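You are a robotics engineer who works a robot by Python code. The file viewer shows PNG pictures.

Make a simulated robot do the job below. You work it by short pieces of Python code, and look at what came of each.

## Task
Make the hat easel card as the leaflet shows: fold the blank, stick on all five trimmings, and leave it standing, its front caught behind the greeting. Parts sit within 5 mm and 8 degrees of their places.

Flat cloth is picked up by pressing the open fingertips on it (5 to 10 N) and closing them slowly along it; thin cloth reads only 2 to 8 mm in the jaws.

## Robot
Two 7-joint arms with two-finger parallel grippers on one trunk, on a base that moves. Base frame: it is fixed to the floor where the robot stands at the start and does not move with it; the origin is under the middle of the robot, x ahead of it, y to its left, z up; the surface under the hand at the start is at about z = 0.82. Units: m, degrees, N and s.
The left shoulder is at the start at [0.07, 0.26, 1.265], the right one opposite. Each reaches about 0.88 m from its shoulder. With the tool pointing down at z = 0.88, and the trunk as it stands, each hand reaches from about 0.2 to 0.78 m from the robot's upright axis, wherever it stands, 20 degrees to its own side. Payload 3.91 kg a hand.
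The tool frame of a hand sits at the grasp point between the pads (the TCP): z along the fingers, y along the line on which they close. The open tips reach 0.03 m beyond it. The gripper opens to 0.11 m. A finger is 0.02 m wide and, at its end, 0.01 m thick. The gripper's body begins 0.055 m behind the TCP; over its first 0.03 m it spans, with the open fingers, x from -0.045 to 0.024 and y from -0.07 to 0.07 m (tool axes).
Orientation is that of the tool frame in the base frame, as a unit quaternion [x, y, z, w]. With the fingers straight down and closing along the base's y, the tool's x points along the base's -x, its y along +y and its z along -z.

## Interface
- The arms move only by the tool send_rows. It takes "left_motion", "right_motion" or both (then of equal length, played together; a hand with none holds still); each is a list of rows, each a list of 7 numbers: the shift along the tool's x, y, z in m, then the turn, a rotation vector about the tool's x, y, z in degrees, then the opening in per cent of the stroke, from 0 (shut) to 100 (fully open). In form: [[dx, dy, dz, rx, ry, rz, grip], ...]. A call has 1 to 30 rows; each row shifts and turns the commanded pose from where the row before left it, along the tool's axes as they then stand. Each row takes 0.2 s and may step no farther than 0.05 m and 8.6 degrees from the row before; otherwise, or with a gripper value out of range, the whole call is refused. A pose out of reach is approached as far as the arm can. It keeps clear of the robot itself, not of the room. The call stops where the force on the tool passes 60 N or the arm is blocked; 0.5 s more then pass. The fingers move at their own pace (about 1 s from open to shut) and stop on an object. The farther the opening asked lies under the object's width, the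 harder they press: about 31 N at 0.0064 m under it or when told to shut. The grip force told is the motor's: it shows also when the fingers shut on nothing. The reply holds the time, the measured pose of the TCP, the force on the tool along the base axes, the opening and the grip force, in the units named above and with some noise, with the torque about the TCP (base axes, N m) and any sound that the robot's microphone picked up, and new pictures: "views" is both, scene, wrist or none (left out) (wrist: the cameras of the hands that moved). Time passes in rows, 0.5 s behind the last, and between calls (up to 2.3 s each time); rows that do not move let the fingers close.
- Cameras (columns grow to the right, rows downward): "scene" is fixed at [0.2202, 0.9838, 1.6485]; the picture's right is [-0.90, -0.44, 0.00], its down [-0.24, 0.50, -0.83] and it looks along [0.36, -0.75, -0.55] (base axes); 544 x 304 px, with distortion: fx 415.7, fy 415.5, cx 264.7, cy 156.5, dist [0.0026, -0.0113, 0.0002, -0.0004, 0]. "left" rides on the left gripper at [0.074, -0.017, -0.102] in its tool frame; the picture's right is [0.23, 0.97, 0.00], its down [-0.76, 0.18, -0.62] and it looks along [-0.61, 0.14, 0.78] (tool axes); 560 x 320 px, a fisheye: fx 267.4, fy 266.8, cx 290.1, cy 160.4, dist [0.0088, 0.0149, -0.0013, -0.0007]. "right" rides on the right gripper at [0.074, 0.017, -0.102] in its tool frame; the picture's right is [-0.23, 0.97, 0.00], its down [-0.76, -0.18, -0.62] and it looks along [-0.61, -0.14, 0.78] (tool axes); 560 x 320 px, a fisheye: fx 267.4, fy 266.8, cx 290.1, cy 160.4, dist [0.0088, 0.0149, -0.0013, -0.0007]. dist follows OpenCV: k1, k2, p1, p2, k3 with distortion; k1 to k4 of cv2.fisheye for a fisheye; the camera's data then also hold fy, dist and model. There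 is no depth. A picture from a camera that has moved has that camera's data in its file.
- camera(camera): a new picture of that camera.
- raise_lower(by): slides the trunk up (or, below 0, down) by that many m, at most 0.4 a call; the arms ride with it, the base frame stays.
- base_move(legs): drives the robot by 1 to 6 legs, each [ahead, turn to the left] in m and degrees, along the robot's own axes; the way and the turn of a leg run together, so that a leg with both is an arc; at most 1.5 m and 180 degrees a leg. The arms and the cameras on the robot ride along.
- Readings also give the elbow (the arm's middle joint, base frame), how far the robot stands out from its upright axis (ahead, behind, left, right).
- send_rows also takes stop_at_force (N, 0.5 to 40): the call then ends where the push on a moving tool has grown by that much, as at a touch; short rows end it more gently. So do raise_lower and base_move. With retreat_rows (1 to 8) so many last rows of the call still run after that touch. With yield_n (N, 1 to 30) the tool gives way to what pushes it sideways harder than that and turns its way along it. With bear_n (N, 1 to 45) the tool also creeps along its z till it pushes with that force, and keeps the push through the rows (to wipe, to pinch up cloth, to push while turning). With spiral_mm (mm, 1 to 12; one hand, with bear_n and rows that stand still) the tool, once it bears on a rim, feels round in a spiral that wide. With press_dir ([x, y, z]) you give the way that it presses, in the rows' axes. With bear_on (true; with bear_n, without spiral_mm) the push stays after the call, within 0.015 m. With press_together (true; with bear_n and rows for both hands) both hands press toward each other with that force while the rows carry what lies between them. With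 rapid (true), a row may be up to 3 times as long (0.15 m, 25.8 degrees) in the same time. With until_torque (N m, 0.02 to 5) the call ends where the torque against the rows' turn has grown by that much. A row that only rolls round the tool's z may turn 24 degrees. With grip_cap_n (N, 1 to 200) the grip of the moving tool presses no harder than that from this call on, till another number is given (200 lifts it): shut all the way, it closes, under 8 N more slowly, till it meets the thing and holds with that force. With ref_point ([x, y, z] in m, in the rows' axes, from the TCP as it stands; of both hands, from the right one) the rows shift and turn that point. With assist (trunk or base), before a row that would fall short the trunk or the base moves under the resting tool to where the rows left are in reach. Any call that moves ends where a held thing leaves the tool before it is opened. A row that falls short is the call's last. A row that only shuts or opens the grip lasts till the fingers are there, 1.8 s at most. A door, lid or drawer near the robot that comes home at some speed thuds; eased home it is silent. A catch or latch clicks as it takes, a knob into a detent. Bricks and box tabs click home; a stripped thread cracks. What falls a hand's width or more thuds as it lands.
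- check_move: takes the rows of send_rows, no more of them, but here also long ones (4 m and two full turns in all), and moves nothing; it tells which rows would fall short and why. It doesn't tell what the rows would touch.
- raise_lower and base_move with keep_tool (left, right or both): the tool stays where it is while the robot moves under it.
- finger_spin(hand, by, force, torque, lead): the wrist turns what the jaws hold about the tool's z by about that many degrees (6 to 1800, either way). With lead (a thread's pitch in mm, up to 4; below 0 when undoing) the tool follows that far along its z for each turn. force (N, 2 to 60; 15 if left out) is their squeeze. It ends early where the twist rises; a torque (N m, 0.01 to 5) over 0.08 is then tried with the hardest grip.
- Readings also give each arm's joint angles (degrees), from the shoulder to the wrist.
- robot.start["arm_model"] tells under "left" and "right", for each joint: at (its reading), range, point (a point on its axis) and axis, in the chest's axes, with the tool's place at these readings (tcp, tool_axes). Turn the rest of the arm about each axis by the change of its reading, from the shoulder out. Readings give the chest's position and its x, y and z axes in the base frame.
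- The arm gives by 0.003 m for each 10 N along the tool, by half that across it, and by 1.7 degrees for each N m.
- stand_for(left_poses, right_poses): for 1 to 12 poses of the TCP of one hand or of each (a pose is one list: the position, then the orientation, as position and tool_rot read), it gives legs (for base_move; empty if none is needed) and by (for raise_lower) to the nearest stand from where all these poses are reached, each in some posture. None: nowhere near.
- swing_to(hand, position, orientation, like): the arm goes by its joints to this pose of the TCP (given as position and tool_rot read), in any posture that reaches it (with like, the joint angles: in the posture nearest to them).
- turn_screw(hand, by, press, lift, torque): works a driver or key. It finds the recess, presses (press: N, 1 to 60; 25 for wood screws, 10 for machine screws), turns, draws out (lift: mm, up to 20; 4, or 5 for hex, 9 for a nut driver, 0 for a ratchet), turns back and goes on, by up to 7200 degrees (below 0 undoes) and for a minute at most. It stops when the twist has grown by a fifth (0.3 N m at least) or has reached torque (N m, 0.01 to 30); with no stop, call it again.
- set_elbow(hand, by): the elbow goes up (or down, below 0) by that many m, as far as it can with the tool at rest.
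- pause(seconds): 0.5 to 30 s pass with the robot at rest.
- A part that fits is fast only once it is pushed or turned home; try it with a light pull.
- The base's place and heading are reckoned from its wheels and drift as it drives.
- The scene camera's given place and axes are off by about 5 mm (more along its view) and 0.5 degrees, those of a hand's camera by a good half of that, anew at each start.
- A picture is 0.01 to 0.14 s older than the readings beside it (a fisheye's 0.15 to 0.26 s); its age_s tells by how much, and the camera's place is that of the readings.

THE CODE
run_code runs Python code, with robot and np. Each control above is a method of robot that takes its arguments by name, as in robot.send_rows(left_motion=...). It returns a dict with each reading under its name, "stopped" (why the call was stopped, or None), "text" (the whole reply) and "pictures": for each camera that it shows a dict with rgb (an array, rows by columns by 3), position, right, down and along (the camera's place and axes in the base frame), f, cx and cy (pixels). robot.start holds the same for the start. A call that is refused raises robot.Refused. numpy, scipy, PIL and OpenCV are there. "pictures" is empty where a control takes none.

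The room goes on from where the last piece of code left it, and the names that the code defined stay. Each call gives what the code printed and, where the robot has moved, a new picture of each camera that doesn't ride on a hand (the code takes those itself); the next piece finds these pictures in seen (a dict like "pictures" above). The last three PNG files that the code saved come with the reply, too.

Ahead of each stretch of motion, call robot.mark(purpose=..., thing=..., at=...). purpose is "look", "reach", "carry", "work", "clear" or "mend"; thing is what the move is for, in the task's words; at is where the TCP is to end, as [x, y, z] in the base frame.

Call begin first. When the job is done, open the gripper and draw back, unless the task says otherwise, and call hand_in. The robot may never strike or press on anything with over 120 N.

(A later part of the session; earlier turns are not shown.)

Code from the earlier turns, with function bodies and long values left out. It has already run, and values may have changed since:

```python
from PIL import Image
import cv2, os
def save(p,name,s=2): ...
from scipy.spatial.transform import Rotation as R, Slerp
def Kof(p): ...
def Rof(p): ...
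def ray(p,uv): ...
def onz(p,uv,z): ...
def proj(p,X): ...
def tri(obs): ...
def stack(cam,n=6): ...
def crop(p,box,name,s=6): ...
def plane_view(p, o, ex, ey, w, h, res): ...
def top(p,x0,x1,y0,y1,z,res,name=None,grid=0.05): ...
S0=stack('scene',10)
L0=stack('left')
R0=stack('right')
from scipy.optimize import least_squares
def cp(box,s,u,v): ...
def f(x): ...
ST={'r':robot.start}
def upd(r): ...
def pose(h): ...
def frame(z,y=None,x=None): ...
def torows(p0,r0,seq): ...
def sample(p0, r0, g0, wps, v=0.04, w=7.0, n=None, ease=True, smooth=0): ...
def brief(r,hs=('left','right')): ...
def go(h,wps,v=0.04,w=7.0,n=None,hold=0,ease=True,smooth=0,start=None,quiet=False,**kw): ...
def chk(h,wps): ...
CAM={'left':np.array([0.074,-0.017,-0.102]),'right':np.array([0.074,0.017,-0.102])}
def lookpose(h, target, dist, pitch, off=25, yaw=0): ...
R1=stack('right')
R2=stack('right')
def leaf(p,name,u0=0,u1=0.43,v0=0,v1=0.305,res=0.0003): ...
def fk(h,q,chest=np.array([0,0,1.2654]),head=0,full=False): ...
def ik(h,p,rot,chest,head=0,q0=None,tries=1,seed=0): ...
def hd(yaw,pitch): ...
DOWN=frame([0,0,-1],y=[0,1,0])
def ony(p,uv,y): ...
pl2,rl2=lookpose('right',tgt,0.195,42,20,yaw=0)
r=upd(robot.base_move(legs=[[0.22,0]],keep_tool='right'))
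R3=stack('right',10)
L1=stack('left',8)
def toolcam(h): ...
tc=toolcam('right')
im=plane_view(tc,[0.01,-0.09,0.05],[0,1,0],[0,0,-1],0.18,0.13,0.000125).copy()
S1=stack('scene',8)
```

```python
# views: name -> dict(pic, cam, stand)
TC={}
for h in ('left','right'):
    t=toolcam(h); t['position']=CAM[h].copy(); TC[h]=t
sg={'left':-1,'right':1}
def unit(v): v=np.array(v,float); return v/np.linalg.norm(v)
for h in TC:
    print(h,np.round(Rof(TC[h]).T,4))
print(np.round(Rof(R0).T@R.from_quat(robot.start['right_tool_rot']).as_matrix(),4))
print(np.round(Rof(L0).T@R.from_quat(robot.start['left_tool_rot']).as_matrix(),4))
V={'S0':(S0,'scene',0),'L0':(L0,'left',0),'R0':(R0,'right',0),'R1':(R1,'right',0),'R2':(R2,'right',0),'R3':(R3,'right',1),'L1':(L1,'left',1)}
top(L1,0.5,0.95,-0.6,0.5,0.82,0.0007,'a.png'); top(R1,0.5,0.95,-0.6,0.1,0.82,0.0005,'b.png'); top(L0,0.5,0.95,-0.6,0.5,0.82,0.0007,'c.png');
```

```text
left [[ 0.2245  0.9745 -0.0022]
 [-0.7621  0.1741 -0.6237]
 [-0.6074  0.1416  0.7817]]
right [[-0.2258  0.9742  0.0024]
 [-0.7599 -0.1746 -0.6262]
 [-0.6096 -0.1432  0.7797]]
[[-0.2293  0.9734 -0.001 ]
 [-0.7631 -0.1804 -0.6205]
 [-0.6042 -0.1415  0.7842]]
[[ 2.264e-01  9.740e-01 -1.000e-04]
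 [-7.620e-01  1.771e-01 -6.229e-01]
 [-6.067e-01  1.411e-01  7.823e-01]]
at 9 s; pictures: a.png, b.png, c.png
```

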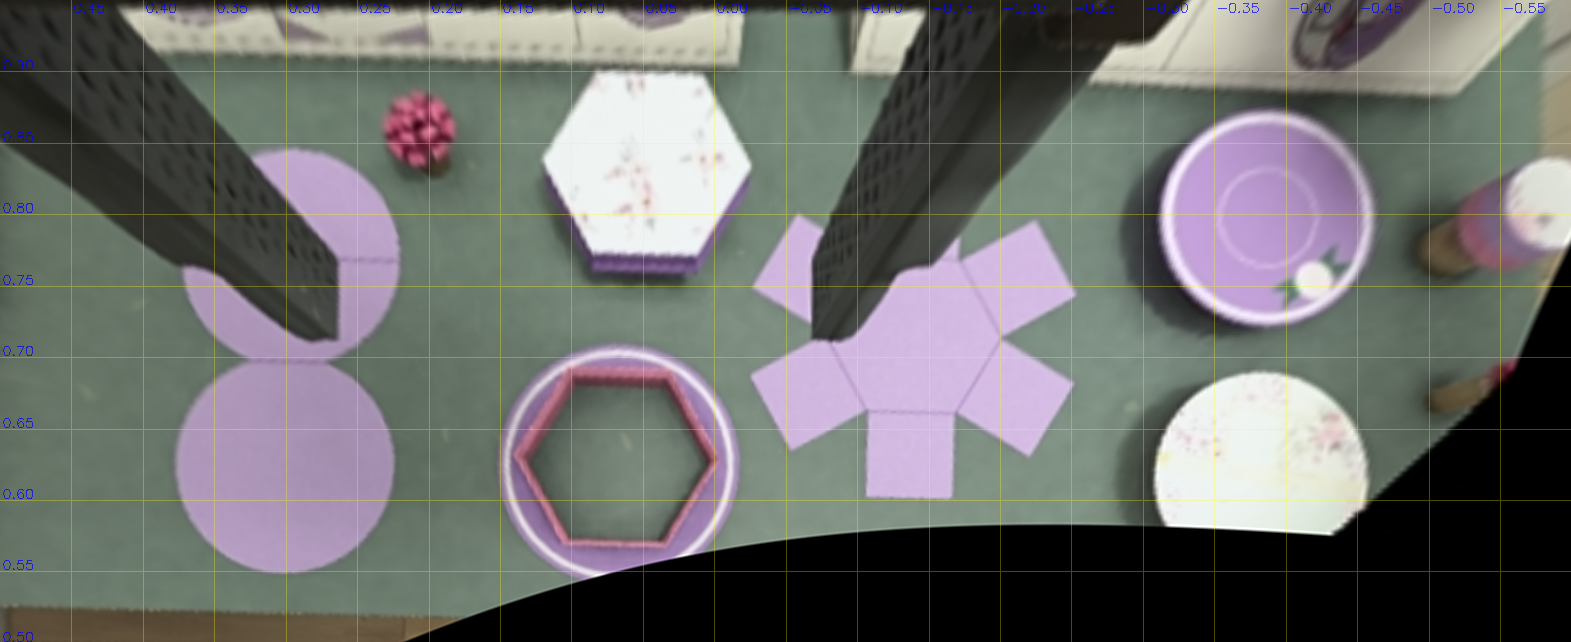

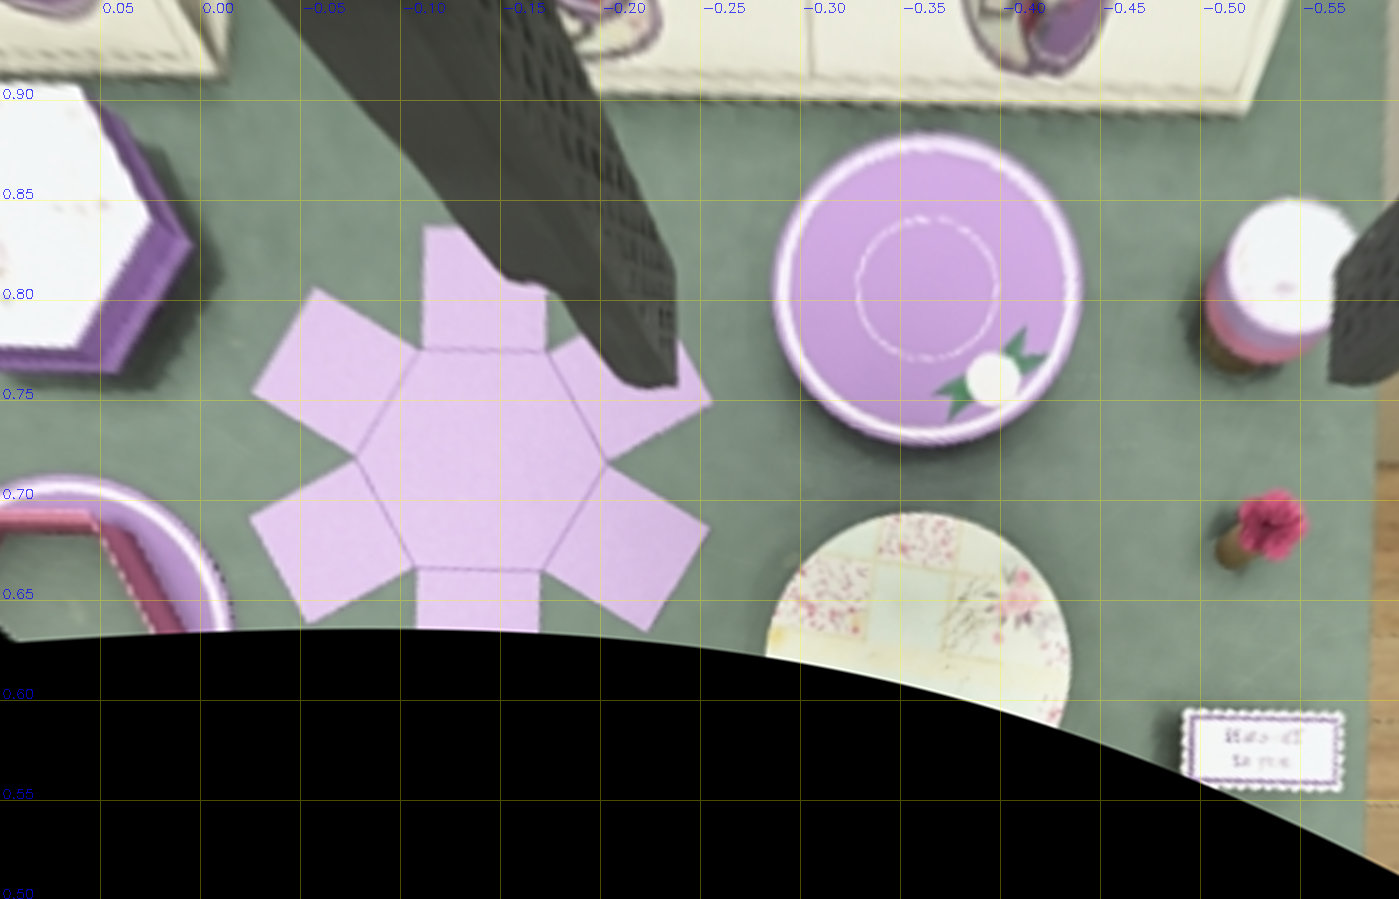

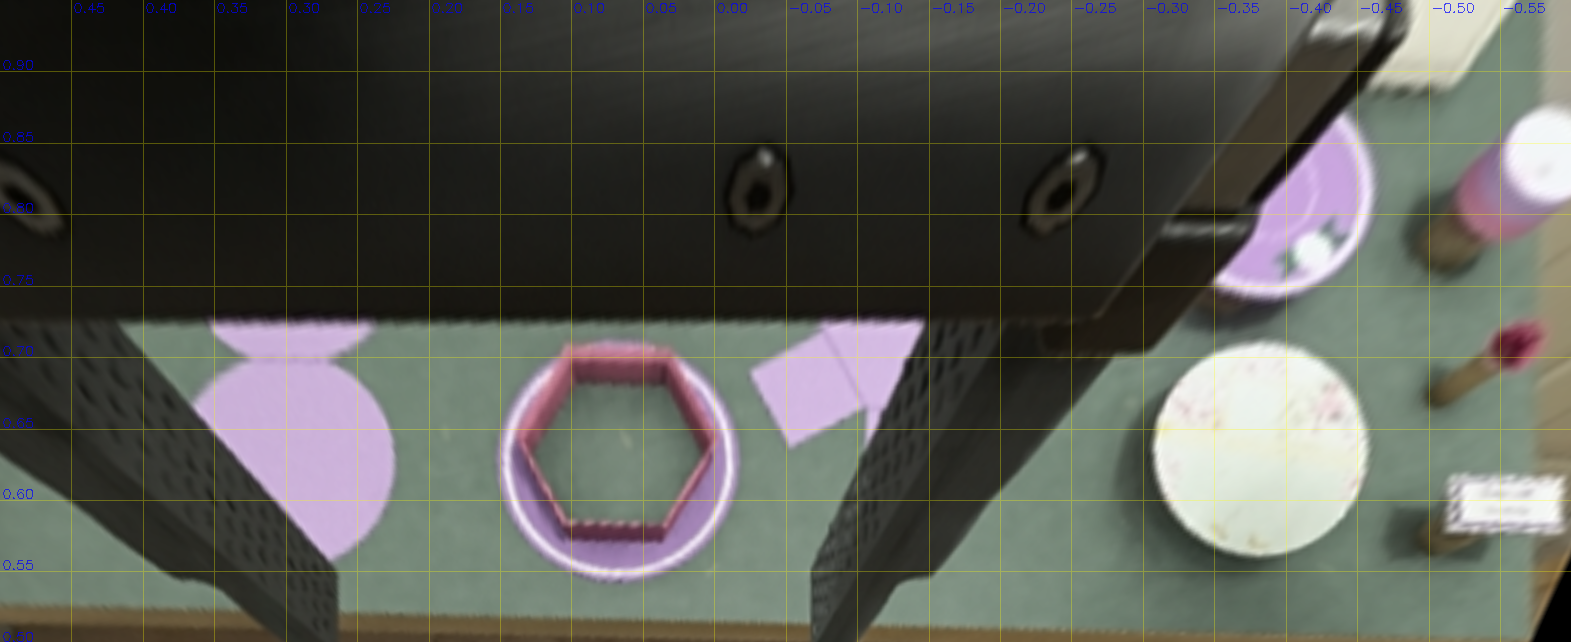

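```python
from scipy.ndimage import map_coordinates, gaussian_filter1d
NOM={}
for h,s_ in (('left',1),('right',-1)):
    t=dict(TC[h]); M=np.array([[0.2268*s_,0.9739,0],[-0.7615,0.1773*s_,-0.6235],[-0.6072,0.1414*s_,0.7818]])
    t['right'],t['down'],t['along']=M; NOM[h]=t
PR={}; SG={}
def par(n,v,s):
    if n not in PR: PR[n]=np.array(v,float); SG[n]=(np.array(v,float),np.array(s,float)*np.ones(len(v)))
par('left',[0]*6,[.003,.003,.006,.3,.3,.3]); par('right',[0]*6,[.003,.003,.006,.3,.3,.3]); par('scene',[0]*6,[.005,.005,.012,.5,.5,.5])
def corr(p,cam,P=None,st=None,vn=None):
    P=P or PR; c=P[cam]; M=Rof(p); q=dict(p)
    pos=p['position']+M@c[:3]; M=M@R.from_rotvec(c[3:],degrees=True).as_matrix()
    if vn is not None and 'v_'+vn in P:
        e=P['v_'+vn]; pos=pos+e[:3]; M=R.from_rotvec(e[3:],degrees=True).as_matrix()@M
    if st is not None and cam!='scene' and 'st%d'%st in P:
        e=P['st%d'%st]; Z=R.from_euler('z',e[2],degrees=True).as_matrix(); o=np.array([0.22,0,0])
        pos=Z@(pos-o)+o+[e[0],e[1],0]; M=Z@M
    q['position']=pos; q['right'],q['down'],q['along']=M.T; return q
def vcam(vn,P=None):
    p,cam,st=V[vn]
    return corr(p,cam,P,st,vn)
def gmask(cam,gap=0.11):
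    m=np.zeros((320,560),np.uint8)
    if cam=='scene': return np.zeros((304,544),np.uint8)
    c=corr(NOM[cam],cam)
    def box(x0,x1,y0,y1,z0,z1):
        g=np.array([[x,y,z] for x in np.linspace(x0,x1,4) for y in np.linspace(y0,y1,9) for z in np.linspace(z0,z1,6)])
        cv2.fillConvexPoly(m,cv2.convexHull(proj(c,g).round().astype(np.int32)),1)
    for s_ in (1,-1):
        box(-.011,.011,s_*gap/2,s_*(gap/2+.01),0,.031); box(-.011,.011,s_*gap/2,s_*(gap/2+.016),-.06,.003); box(-.012,.016,s_*gap/2,s_*(gap/2+.016),-.07,-.048)
    box(-.02,.024,-.056,.056,-.085,-.055); box(-.02,.03,-.055,.055,-.11,-.075)
    return cv2.dilate(m,np.ones((7,7),np.uint8))
def edges(p,X,T,rad=3,mask=None,thr=12):
    u=proj(p,X); u2=proj(p,X+T*1e-4); t=u2-u; t/=np.linalg.norm(t,axis=1)[:,None]; n=np.c_[t[:,1],-t[:,0]]
    s_=np.arange(-rad-2,rad+2.01,0.25); H,W=p['rgb'].shape[:2]
    prof=0
    for a in (-0.7,0,0.7):
        pts=u[:,None]+s_[None,:,None]*n[:,None]+a*t[:,None]
        prof=prof+np.stack([map_coordinates(p['rgb'][...,k].astype(float),[pts[...,1],pts[...,0]],order=1,mode='nearest') for k in range(3)],-1)/3
    g=np.linalg.norm(gaussian_filter1d(prof,2,axis=1,order=1),axis=2)*4
    gi=g.copy(); gi[:,:8]=0; gi[:,-8:]=0; k=gi.argmax(1); off=np.zeros(len(u)); ok=np.ones(len(u),bool)
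    for i in range(len(u)):
        w=np.maximum(g[i,k[i]-6:k[i]+7]-0.5*g[i,k[i]],0) if k[i]>=8 else np.zeros(13)
        if w.sum()<=0 or g[i,k[i]]<thr or k[i]<=8 or k[i]>=len(s_)-9: ok[i]=False; continue
        off[i]=(w*s_[k[i]-6:k[i]+7]).sum()/w.sum()
    e=u+off[:,None]*n
    ok&=(e[:,0]>3)&(e[:,0]<W-4)&(e[:,1]>3)&(e[:,1]<H-4)
    if p['model']=='fisheye': ok&=np.hypot(e[:,0]-p['cx'],e[:,1]-p['cy'])<295
    if mask is not None: ok&=mask[np.clip(e[:,1].astype(int),0,H-1),np.clip(e[:,0].astype(int),0,W-1)]==0
    return e,n,ok
def circ(c,r,a,ex=(1,0,0),ey=(0,1,0)):
    a=np.radians(a)[:,None]; ex=np.array(ex); ey=np.array(ey)
    return np.array(c)+r*(np.cos(a)*ex+np.sin(a)*ey), -np.sin(a)*ex+np.cos(a)*ey
def seg(a,b,n=8,m=0.15):
    a=np.array(a,float); b=np.array(b,float); t=np.linspace(m,1-m,n)[:,None]; return a+t*(b-a),np.tile(unit(b-a),(n,1))
def cat(L): return np.vstack([l[0] for l in L]),np.vstack([l[1] for l in L])
par('tz',[0.82],.01); par('hex',[0.718,-0.141,-1.3,0.055,0.06,0.031],[.05,.05,5,.01,.01,.01])
par('blank',[0.627,0.30,-1.3,0.076,0.073],[.05,.05,5,.01,.01]); par('liner',[0.61,-0.36,0.843,0.071],.02); par('brim',[0.786,-0.362,0.843,0.072],.02)
par('st1',[0,0,0],[.004,.004,.3]); par('fing',[0.01,0.03,0.009,0],[.0005,.0005,.001,.0005])
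def g_hex(P):
    x,y,a,ap,l,w=P['hex']; L=[]; c=np.array([x,y,P['tz'][0]+.0006])
    for k in range(6):
        e=hd(a+60*k,0); f=hd(a+60*k+90,0)
        L+=[seg(c+e*ap-f*w,c+e*(ap+l)-f*w,6,.2),seg(c+e*(ap+l)-f*w,c+e*(ap+l)+f*w,6),seg(c+e*(ap+l)+f*w,c+e*ap+f*w,6,.2)]
    return cat(L)
def g_blank(P,k='blank'):
    x,y,a,r,d=P[k]; c=np.array([x,y,P['tz'][0]+.0006])
    return cat([circ(c,r,a+np.arange(25,336,6.)),circ(c+2*d*hd(a,0),r,a+180+np.arange(25,336,6.))])
def g_circ(k): return lambda P: circ(P[k][:3],P[k][3],np.arange(0,360,6.))
def g_fing(P,gap=0.11):
    w,zt,t,x0=P['fing']; L=[]
    for s_ in (1,-1):
        y=s_*gap/2
        L+=[seg([x0-w,y,-.02],[x0-w,y,.024],10,0),seg([x0-w,y,zt],[x0+w,y,zt],6,.25),seg([x0+w,y+s_*t,.008],[x0+w,y+s_*t,.024],6,0)]
    return cat(L)
PRIM={'hex':(g_hex,['S0','L0','R0','R1','L1']),'blank':(g_blank,['S0','L0','L1']),'liner':(g_circ('liner'),['S0','L0','R0','R1','L1']),'brim':(g_circ('brim'),['S0','R0','R1','L1'])}
FV=[('left','L0',.11),('left','L1',.11),('right','R0',.11),('right','R1',.11),('right','R2',.11),('right','R3',.11)]
GAPV={}
for vn in V:
    if V[vn][1]!='scene': par('v_'+vn,[0]*6,[.0003]*3+[.06]*3)
def fcam(cam,vn,P=None):
    c=corr(NOM[cam],cam,P); c['rgb']=V[vn][0]['rgb']; return c
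def measure(rad):
    O=[]
    for k,(g,vs) in PRIM.items():
        X,T=g(PR)
        for vn in vs:
            e,n,ok=edges(vcam(vn),X,T,rad,gmask(V[vn][1],GAPV.get(vn,.11))); O.append((k,vn,e,n,ok))
    for cam,vn,gap in FV:
        X,T=g_fing(PR,gap); e,n,ok=edges(fcam(cam,vn),X,T,rad+1,None,6); O.append((('fing',cam,gap),vn,e,n,ok))
    return O
PTS=[]
def resid(P,O,det=False):
    out=[]; C={vn:vcam(vn,P) for vn in {o[1] for o in O}|{o[1] for o in PTS}}; G={}
    for k,vn,e,n,ok in O:
        if isinstance(k,tuple): u=proj(corr(NOM[k[1]],k[1],P),g_fing(P,k[2])[0]); w=0.5
        else:
            if k not in G: G[k]=PRIM[k][0](P)[0]
            u=proj(C[vn],G[k]); w=1
        out.append(((u-e)*n).sum(1)[ok]*w/0.4)
    for g,vn,uv in PTS: out.append((proj(C[vn],g(P))-uv).ravel()/0.3)
    return out if det else np.concatenate(out)
def solve(O,keys=None):
    keys=keys or list(PR); x0=np.concatenate([PR[k] for k in keys]); sc=np.concatenate([SG[k][1] for k in keys]); mu=np.concatenate([SG[k][0] for k in keys])
    def un(x):
        P=dict(PR); i=0
        for k in keys: P[k]=x[i:i+len(PR[k])]; i+=len(PR[k])
        return P
    def f(z):
        x=mu+z*sc; r=resid(un(x),O); r=np.sign(r)*np.sqrt(2*np.log1p(r*r/2)); return np.r_[r,z*2]
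    s_=least_squares(f,(x0-mu)/sc,max_nfev=12,diff_step=None); PR.update(un(mu+s_.x*sc)); return s_
def show(vn,O,name,s=3):
    im=cv2.resize(V[vn][0]['rgb'],None,fx=s,fy=s,interpolation=cv2.INTER_CUBIC)
    for k,v_,e,n,ok in O:
        if v_!=vn: continue
        u=proj(corr(NOM[k[1]],k[1]),g_fing(PR,k[2])[0]) if isinstance(k,tuple) else proj(vcam(vn),PRIM[k][0](PR)[0])
        for a,b_,o in zip(u,e,ok):
            cv2.circle(im,tuple(((a+.5)*s-.5).round().astype(int).tolist()),1,(255,0,0),-1)
            if o: cv2.circle(im,tuple(((b_+.5)*s-.5).round().astype(int).tolist()),3,(0,255,0),1)
    Image.fromarray(im).save(name)
PR['right'][:3]=Rof(NOM['right']).T@np.array([-.005,.003,.006])
PR['scene'][:3]=Rof(S0).T@np.array([-.008,0.003,0])
for rad in (7,5,3,2):
    O=measure(rad); solve(O)
np.set_printoptions(suppress=True,linewidth=160)
for k in PR: print(k,PR[k].round(4))
for o,r_ in zip(O,resid(PR,O,True)): print(o[0],o[1],len(r_),round(float(np.median(np.abs(r_)))*.4,2) if len(r_) else None)
show('R1',O,'a.png'); show('L1',O,'b.png'); show('S0',O,'c.png')
```

```text
left [-0.0007  0.0008  0.0023 -0.1558 -0.0405  0.0281]
right [ 0.0042  0.      0.0082  0.1567 -0.0837  0.1015]
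scene [-0.0004 -0.0003 -0.0033 -0.2759  0.1458 -0.0073]
tz [0.8172]
hex [ 0.7236 -0.1394 -1.4441  0.0547  0.0597  0.0304]
blank [ 0.6323  0.3016 -1.4458  0.0764  0.0725]
liner [ 0.6167 -0.3538  0.8453  0.0696]
brim [ 0.7876 -0.3584  0.8447  0.0699]
st1 [ 0.0039 -0.0005  0.1291]
fing [0.0095 0.0299 0.0091 0.0001]
v_L0 [-0.      0.      0.      0.0266 -0.0051 -0.0028]
v_R0 [ 0.0002 -0.0001 -0.     -0.0511 -0.0488 -0.0252]
v_R1 [-0.0002  0.      0.      0.027   0.0577  0.03  ]
v_R2 [-0. -0.  0. -0. -0.  0.]
v_R3 [-0. -0. -0.  0. -0.  0.]
v_L1 [ 0.     -0.     -0.     -0.0236 -0.0008  0.0064]
hex S0 108 0.06
hex L0 12 0.06
hex R0 55 0.07
hex R1 72 0.08
hex L1 79 0.06
blank S0 104 0.07
blank L0 22 0.04
blank L1 85 0.07
liner S0 60 0.1
liner L0 60 0.09
liner R0 60 0.07
liner R1 32 0.08
liner L1 30 0.04
brim S0 60 0.15
brim R0 32 0.14
brim R1 60 0.15
brim L1 60 0.1
('fing', 'left', 0.11) L0 44 0.05
('fing', 'left', 0.11) L1 44 0.04
('fing', 'right', 0.11) R0 44 0.07
('fing', 'right', 0.11) R1 44 0.06
('fing', 'right', 0.11) R2 44 0.06
('fing', 'right', 0.11) R3 43 0.08
at 9 s; pictures: a.png, b.png, c.png
```

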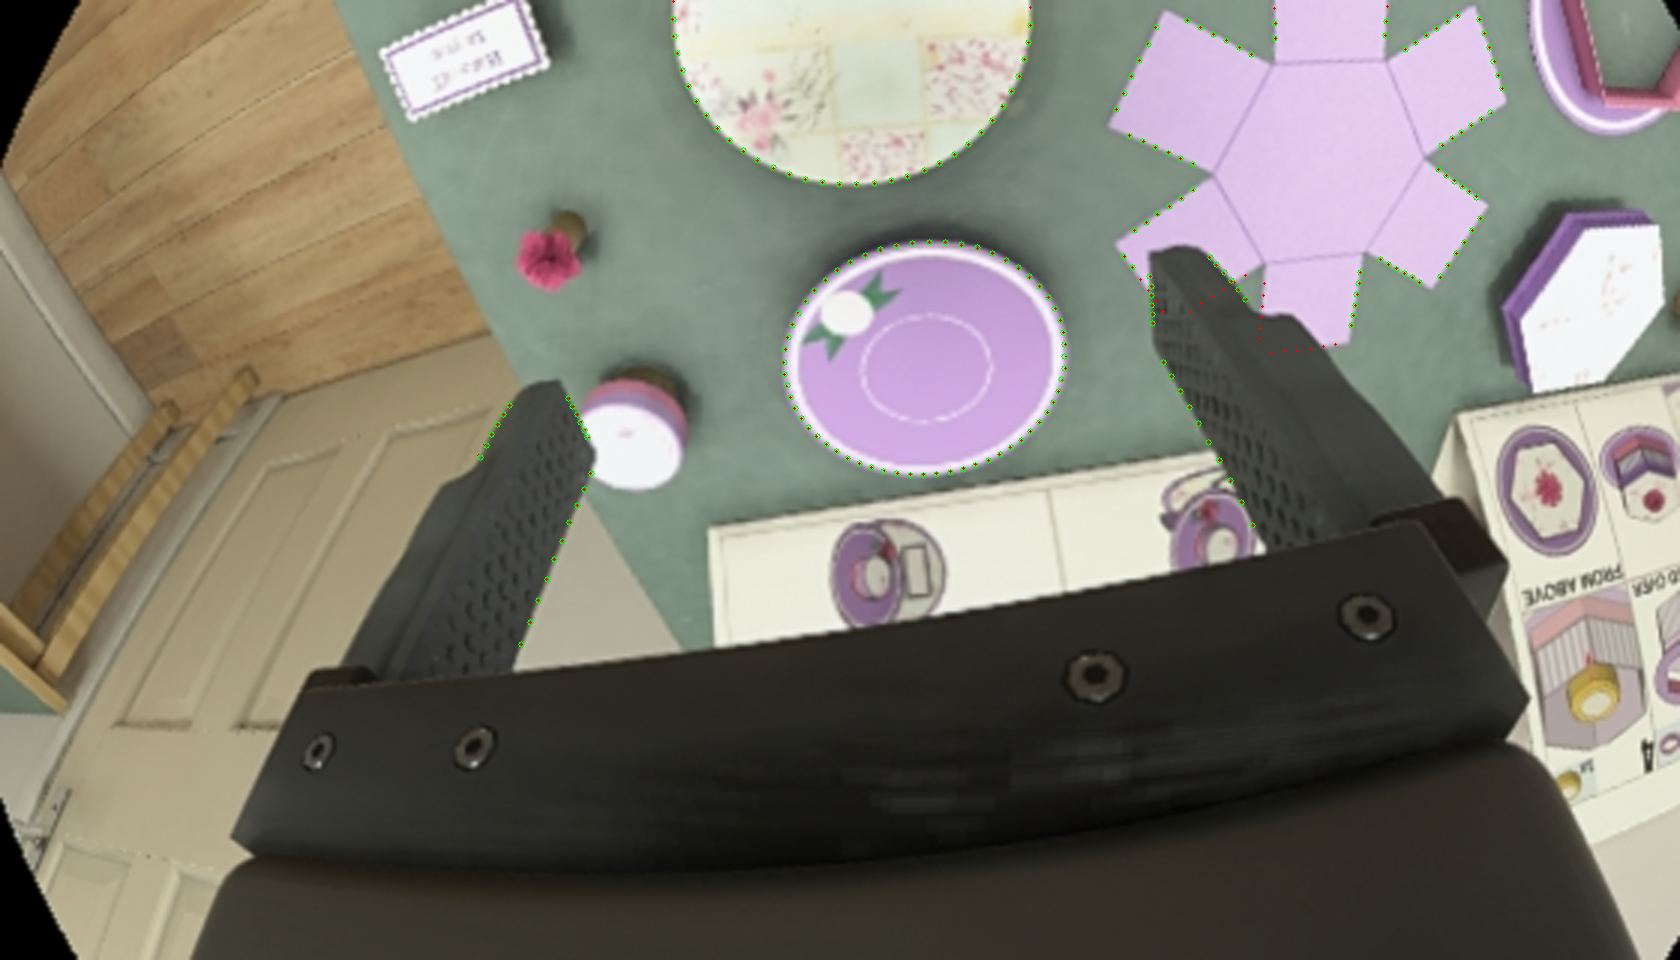

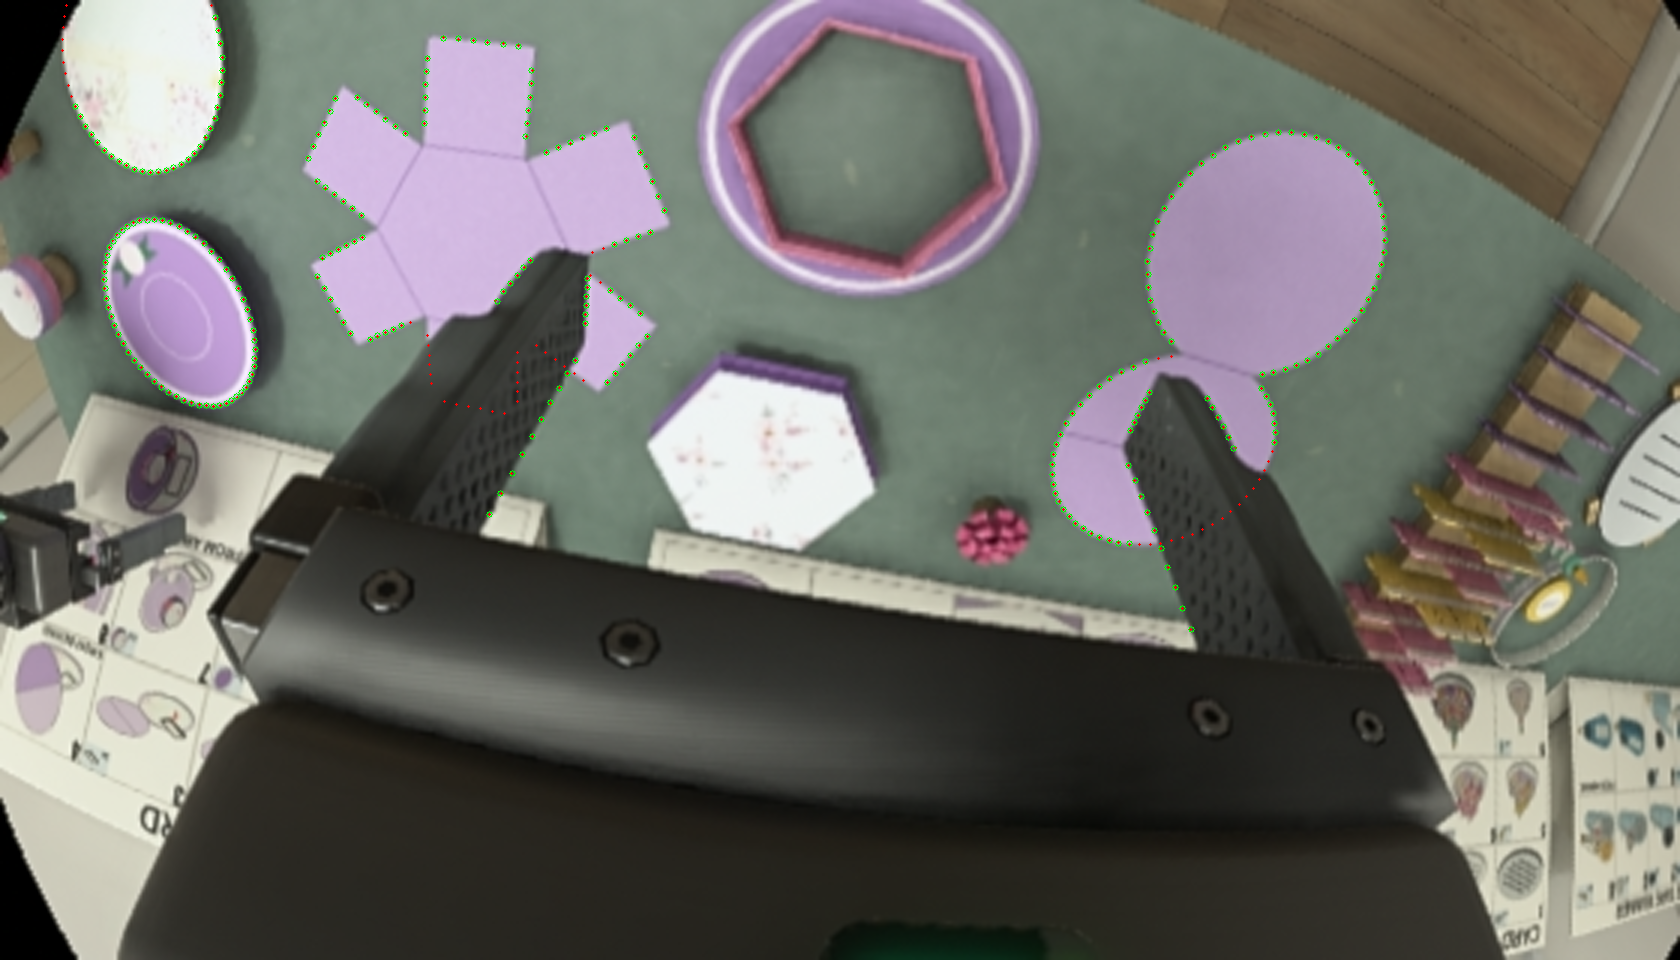

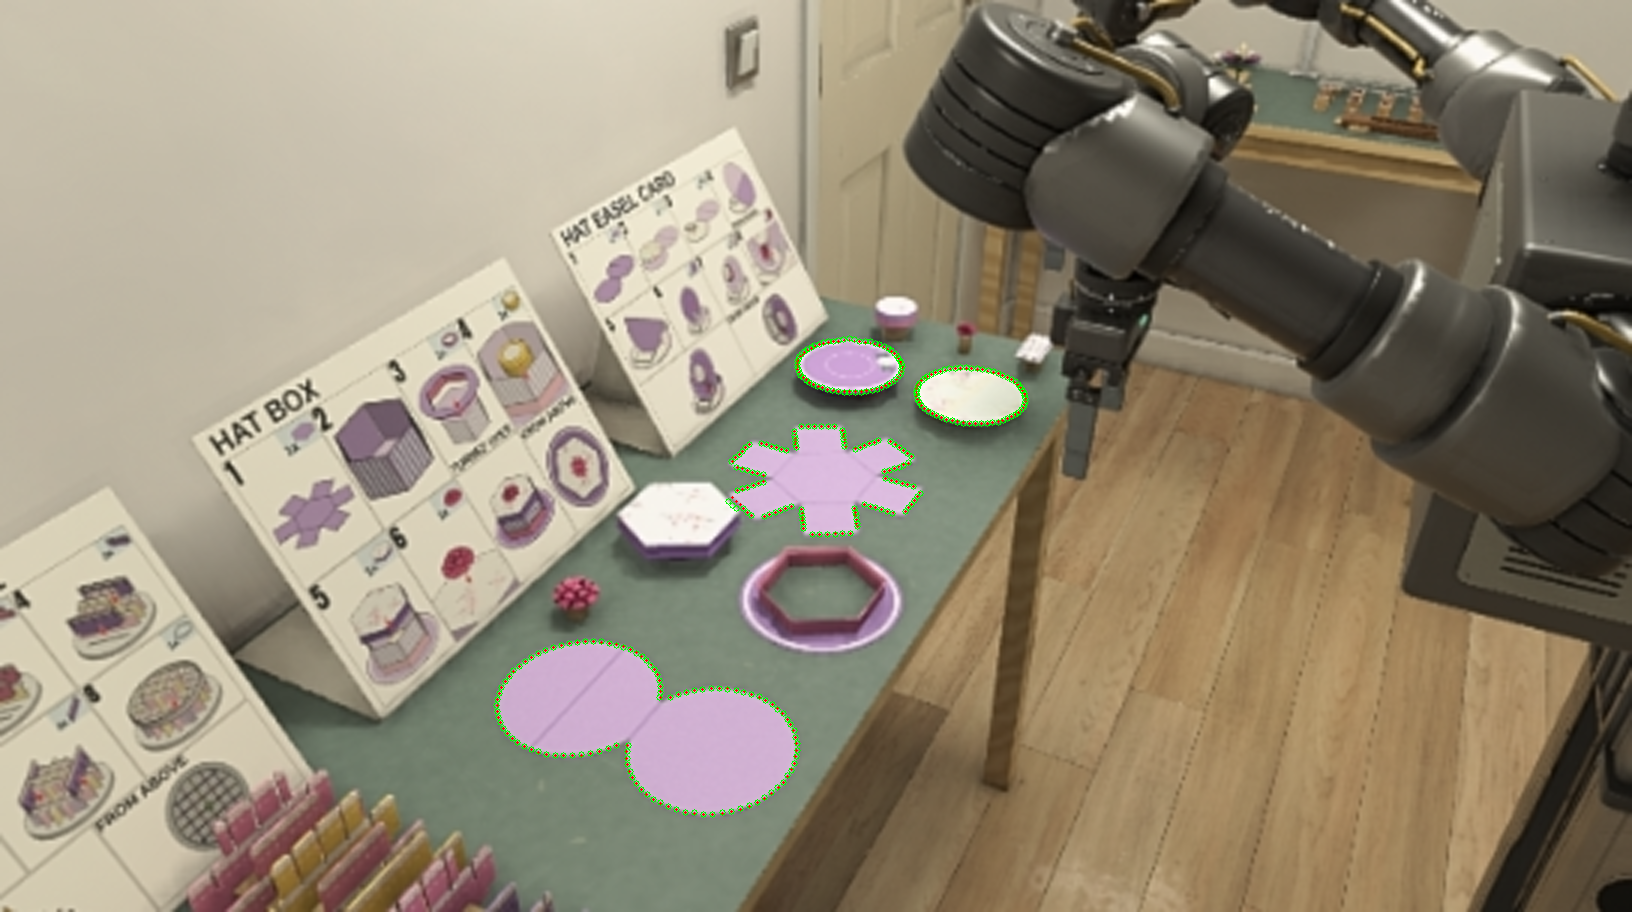

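```python
def Zr(a): return R.from_euler('z',a,degrees=True)
def asif(p,rot,head,base=None):
    # the pose that, at the present stand, equals (p,rot) seen from a base with that heading
    r=ST['r']; b=np.array([*r['robot x, y, heading'][:2],0]); h0=r['robot x, y, heading'][2]
    b2=b if base is None else np.array([*base,0])
    Z=Zr(h0-head); return b+Z.apply(np.array(p)-b2), Z*rot
YAW=-1.445
def edgegrasp(c,rad,yaw,pitch,depth,up=1):
    z=hd(yaw,pitch); rot=frame(z,y=[0,0,up]); return np.array(c)-z*(rad-depth+0.03),rot
lc=PR['liner'][:3]; bc=np.array([*PR['blank'][:2],0.819])
pg,rg_=edgegrasp(lc,0.07,13,0,0.013)
pp,rp=edgegrasp(bc+[0,0,0.008],0.07,13,6.5,0.013)
print(pg,pp)
pre=pg-rg_.apply([0,0,0.04])
for head in (35,45,55):
    print('head',head)
    a=asif(pp+[0,0,.06],rp,head); b=asif(pp,rp,head); c=asif(pp-rp.apply([0,0,.04]),rp,head)
    chk('right',[(np.array([0.66,-0.39,0.97]),frame(hd(5,45),y=[0,1,1]),None),(pre,rg_,None),(pg,rg_,None),(pg+[0,0,.08],rg_,None),(*a,None),(*b,None),(*c,None)])
    a=asif([0.675,0.30,0.85],DOWN,head); chk('left',[(*a,None)])
```

```text
[ 0.53190889 -0.37342049  0.84526675] [0.54806888 0.28218587 0.83684868]
head 35
right hand would fall short: row 5, 6, 7 (row 5: the arm would meet the robot's body; short by 0.094 m and 8.0 degrees; no clear posture reaches the last pose from here; it does with the base -0.1 m ahead and 0.0 to the left; it does with the tool turned by [10.0, 19.0, 21.0] degrees about the base axes; with assist the robot looks for a place from which the rows are in reach)
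left hand would fall short: row 1 (row 1: joint 3, 7 at its end (1 is at the shoulder); short by 0.163 m and 18.0 degrees; another posture of the arm reaches the last pose; with assist the robot looks for a place from which the rows are in reach)
head 45
right hand would fall short: row 5, 6, 7 (row 5: the arm would meet the robot's body; short by 0.068 m and 9.0 degrees; no clear posture reaches the last pose from here; it does with the base -0.3 m ahead and 0.0 to the left and the trunk moved by -0.15; it does with the tool turned by [3.0, -2.0, 30.0] degrees about the base axes; with assist the robot looks for a place from which the rows are in reach)
left hand would fall short: row 1 (row 1: the arm would meet the robot's body; short by 0.185 m and 24.0 degrees; the last pose is in reach with the trunk moved by -0.05 m; with assist the robot looks for a place from which the rows are in reach)
head 55
right hand would fall short: row 5, 6, 7 (row 5: the arm would meet the robot's body; short by 0.051 m and 10.0 degrees; no clear posture reaches the last pose from here; it does with the base -0.2 m ahead and 0.0 to the left; it does with the tool turned by [2.0, -2.0, 30.0] degrees about the base axes; with assist the robot looks for a place from which the rows are in reach)
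left hand would fall short: row 1 (row 1: the arm would meet the robot's body; short by 0.229 m and 33.0 degrees; no clear posture reaches the last pose from here; it does with the tool turned by [-25.0, -17.0, 0.0] degrees about the base axes; with assist the robot looks for a place from which the rows are in reach)
at 9 s; pictures: scene
```

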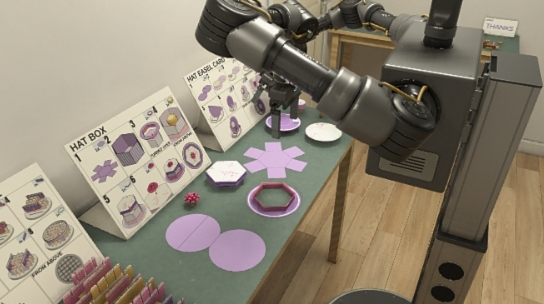

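```python
def tilt(yaw,pitch):  # fingers along hd(yaw,pitch), camera on the low side
    return Zr(yaw)*frame(hd(0,pitch),y=[0,1,0])
q=lambda p,r:[float(v) for v in (*p,*r.as_quat())]
lp=tilt(-40,65); ltip=np.array([0.69,0.30,0.82]); 
r=robot.stand_for(right_poses=[q(pp,rp),q(pp-rp.apply([0,0,.04]),rp),q(pp+[0,0,.06],rp)],left_poses=[q(ltip-lp.apply([0,0,.03]),lp),q(ltip-lp.apply([0,0,.13]),lp)]); print(r['text'])
for base,head in [((0.08,0.2),20),((0.08,0.15),30),((0.05,0.25),10),((0.12,0.25),25),((0.15,0.3),20)]:
    print('---',base,head)
    a=asif(pp+[0,0,.06],rp,head,base); b=asif(pp,rp,head,base); c=asif(pp-rp.apply([0,0,.04]),rp,head,base)
    chk('right',[(np.array([0.66,-0.39,0.97]),frame(hd(5,45),y=[0,1,1]),None),(pre,rg_,None),(pg,rg_,None),(pg+[0,0,.08],rg_,None),(*a,None),(*b,None),(*c,None)])
    a=asif(ltip-lp.apply([0,0,.13]),lp,head,base); b=asif(ltip-lp.apply([0,0,.03]),lp,head,base); chk('left',[(*a,None),(*b,None)])
```

```text
legs: [[0.0, -90.0], [-0.225, 0.0], [0.0, 90.0]]
by: 0.0
--- (0.08, 0.2) 20
every row is in reach
left hand would fall short: row 1, 2 (row 1: joint 3, 7 at its end (1 is at the shoulder); short by 0.187 m and 41.0 degrees; another posture of the arm reaches the last pose; with assist the robot looks for a place from which the rows are in reach)
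--- (0.08, 0.15) 30
every row is in reach
left hand would fall short: row 1, 2 (row 1: joint 3, 7 at its end (1 is at the shoulder); short by 0.215 m and 49.0 degrees; another posture of the arm reaches the last pose; with assist the robot looks for a place from which the rows are in reach)
--- (0.05, 0.25) 10
every row is in reach
left hand would fall short: row 1, 2 (row 1: joint 3, 7 at its end (1 is at the shoulder); short by 0.183 m and 35.0 degrees; another posture of the arm reaches the last pose; with assist the robot looks for a place from which the rows are in reach)
--- (0.12, 0.25) 25
every row is in reach
left hand would fall short: row 1, 2 (row 1: the arm would meet the robot's body; short by 0.182 m and 42.0 degrees; another posture of the arm reaches the last pose; with assist the robot looks for a place from which the rows are in reach)
--- (0.15, 0.3) 20
every row is in reach
left hand would fall short: row 1, 2 (row 1: the arm would meet the robot's body; short by 0.154 m and 35.0 degrees; another posture of the arm reaches the last pose; with assist the robot looks for a place from which the rows are in reach)
at 9 s; pictures: scene
```

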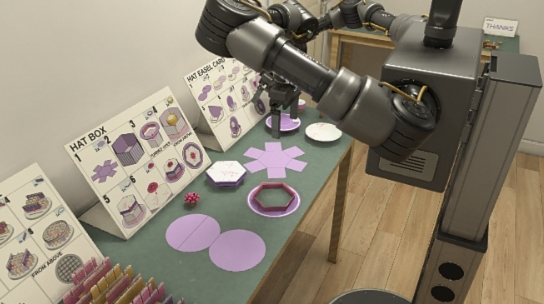

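```python
CUR={'st':1}
def w2o(p,rot=None):
    e=PR['st%d'%CUR['st']]; o=np.array([0.22,0,0]); Z=Zr(e[2])
    q_=Z.inv().apply(np.array(p,float)-o-[e[0],e[1],0])+o
    return q_ if rot is None else (q_,Z.inv()*rot)
def o2w(p,rot=None):
    e=PR['st%d'%CUR['st']]; o=np.array([0.22,0,0]); Z=Zr(e[2])
    q_=Z.apply(np.array(p,float)-o)+o+[e[0],e[1],0]
    return q_ if rot is None else (q_,Z*rot)
def W(p,rot,g=None): return (*w2o(p,rot),g)
def gp(mm): return mm/110*100
def fl(p): return [float(v) for v in p]
pre=pg-rg_.apply([0,0,0.045])
r0=pose('right')[1]; sl=Slerp([0,1],R.concatenate([r0,rg_]))
wps=[W([0.80,-0.40,0.975],sl(0.08),gp(95)),W([0.60,-0.39,0.965],sl(0.62),gp(40)),W(pre+[0.005,0,0.05],sl(0.96),gp(18)),W(pre,rg_,gp(16))]
chk('right',wps)
robot.mark(purpose='reach',thing='liner (patterned disc)',at=fl(w2o(pg)))
go('right',wps,smooth=2,hold=1)
R4=stack('right',8); V['R4']=(R4,'right',1); GAPV['R4']=ST['r']['right_finger_gap']; save(R4,'a.png',3)
```

```text
every row is in reach
t 13.7 stopped: None
  right p [0.4835, -0.3837, 0.8428] z [0.975 0.222 0.   ] F [-0.9, 0.9, -0.2] T [0.02, -0.01, -0.03] gap 0.016 gf 0.1 q [-14.8, 59.0, -81.2, 104.3, 82.8, 17.3, 132.9]
  > right joints allow a turn about the tool's z of: [40.0, -300.0]
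at 14 s; pictures: scene, a.png
```

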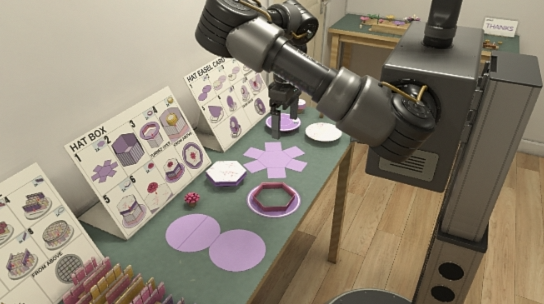

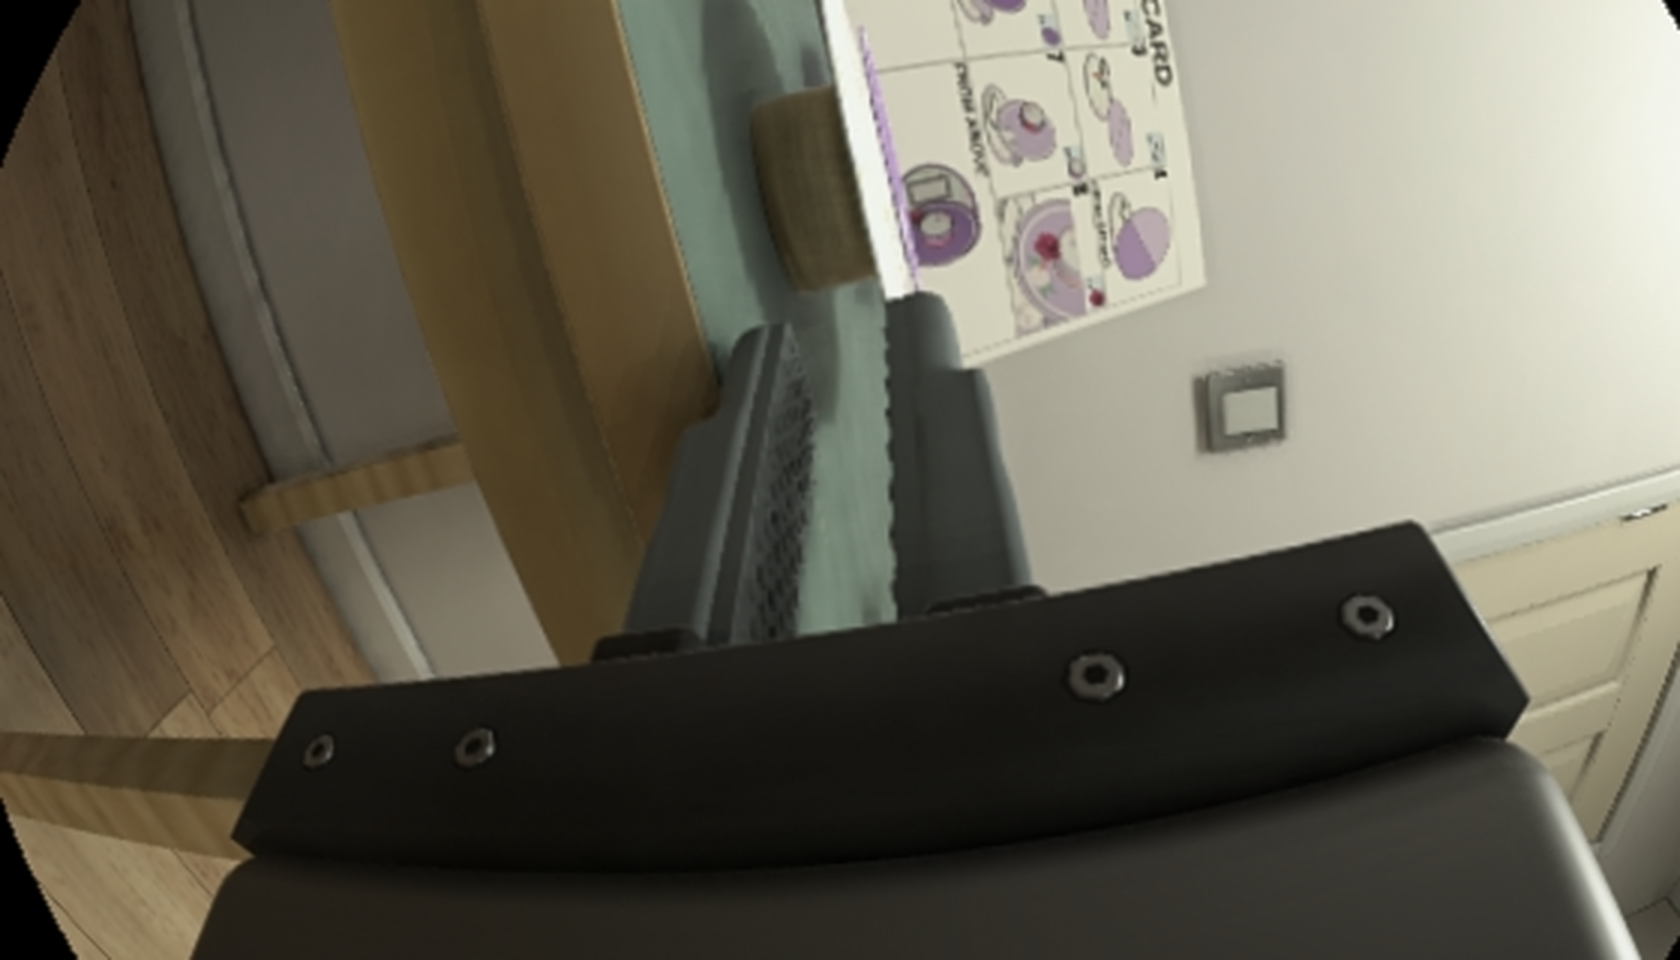

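```python
par('v_R4',[0]*6,[.0003]*3+[.06]*3)
par('edge',[0.515,-1.445],[.02,.05])
def g_edge(P):
    x,a=P['edge']; c=np.array([x,0,P['tz'][0]]); d=hd(a+90,0)
    return seg(c-d*0.55,c+d*0.45,100,0)
def g_linernear(P): return circ(P['liner'][:3],P['liner'][3],np.arange(120,215,3.))
PRIM['edge']=(g_edge,['S0','R0','L0','R4']); PRIM['linernear']=(g_linernear,['R4']); FV.append(('right','R4',0.016))
O=measure(4); show('R4',O,'a.png')
for rad in (4,3,2):
    O=measure(rad); solve(O)
for k in PR: print(k,PR[k].round(4))
for o,r_ in zip(O,resid(PR,O,True)):
    if o[1]=='R4' or o[0]=='edge': print(o[0],o[1],len(r_),round(float(np.median(np.abs(r_)))*.4,2) if len(r_) else None)
show('R4',O,'b.png')
```

```text
left [-0.0007  0.0007  0.0022 -0.1605 -0.0416  0.0266]
right [ 0.0043  0.0001  0.008   0.1839 -0.1383  0.1078]
scene [-0.0011 -0.0001 -0.0036 -0.2701  0.1707 -0.0153]
tz [0.817]
hex [ 0.7235 -0.1394 -1.4736  0.0547  0.0597  0.0304]
blank [ 0.6324  0.3018 -1.4641  0.0765  0.0725]
liner [ 0.6164 -0.3539  0.8454  0.0696]
brim [ 0.7875 -0.3586  0.8446  0.0699]
st1 [ 0.0039 -0.0002  0.106 ]
fing [0.0094 0.0298 0.0094 0.0001]
v_L0 [ 0.0001  0.      0.      0.0275 -0.0124 -0.0034]
v_R0 [ 0.0001 -0.0001  0.     -0.0451 -0.0435 -0.0219]
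v_R1 [-0.0002  0.      0.      0.0238  0.0557  0.0309]
v_R2 [-0.  0.  0.  0.  0. -0.]
v_R3 [-0.  0.  0.  0.  0.  0.]
v_L1 [ 0.     -0.     -0.0001 -0.0264  0.0021  0.006 ]
v_R4 [-0.      0.     -0.     -0.0013  0.0049  0.0006]
edge [ 0.5198 -1.4337]
edge S0 73 0.06
edge R0 32 0.25
edge L0 70 0.1
edge R4 0 None
linernear R4 4 0.26
('fing', 'right', 0.016) R4 22 0.75
at 14 s; pictures: a.png, b.png
```

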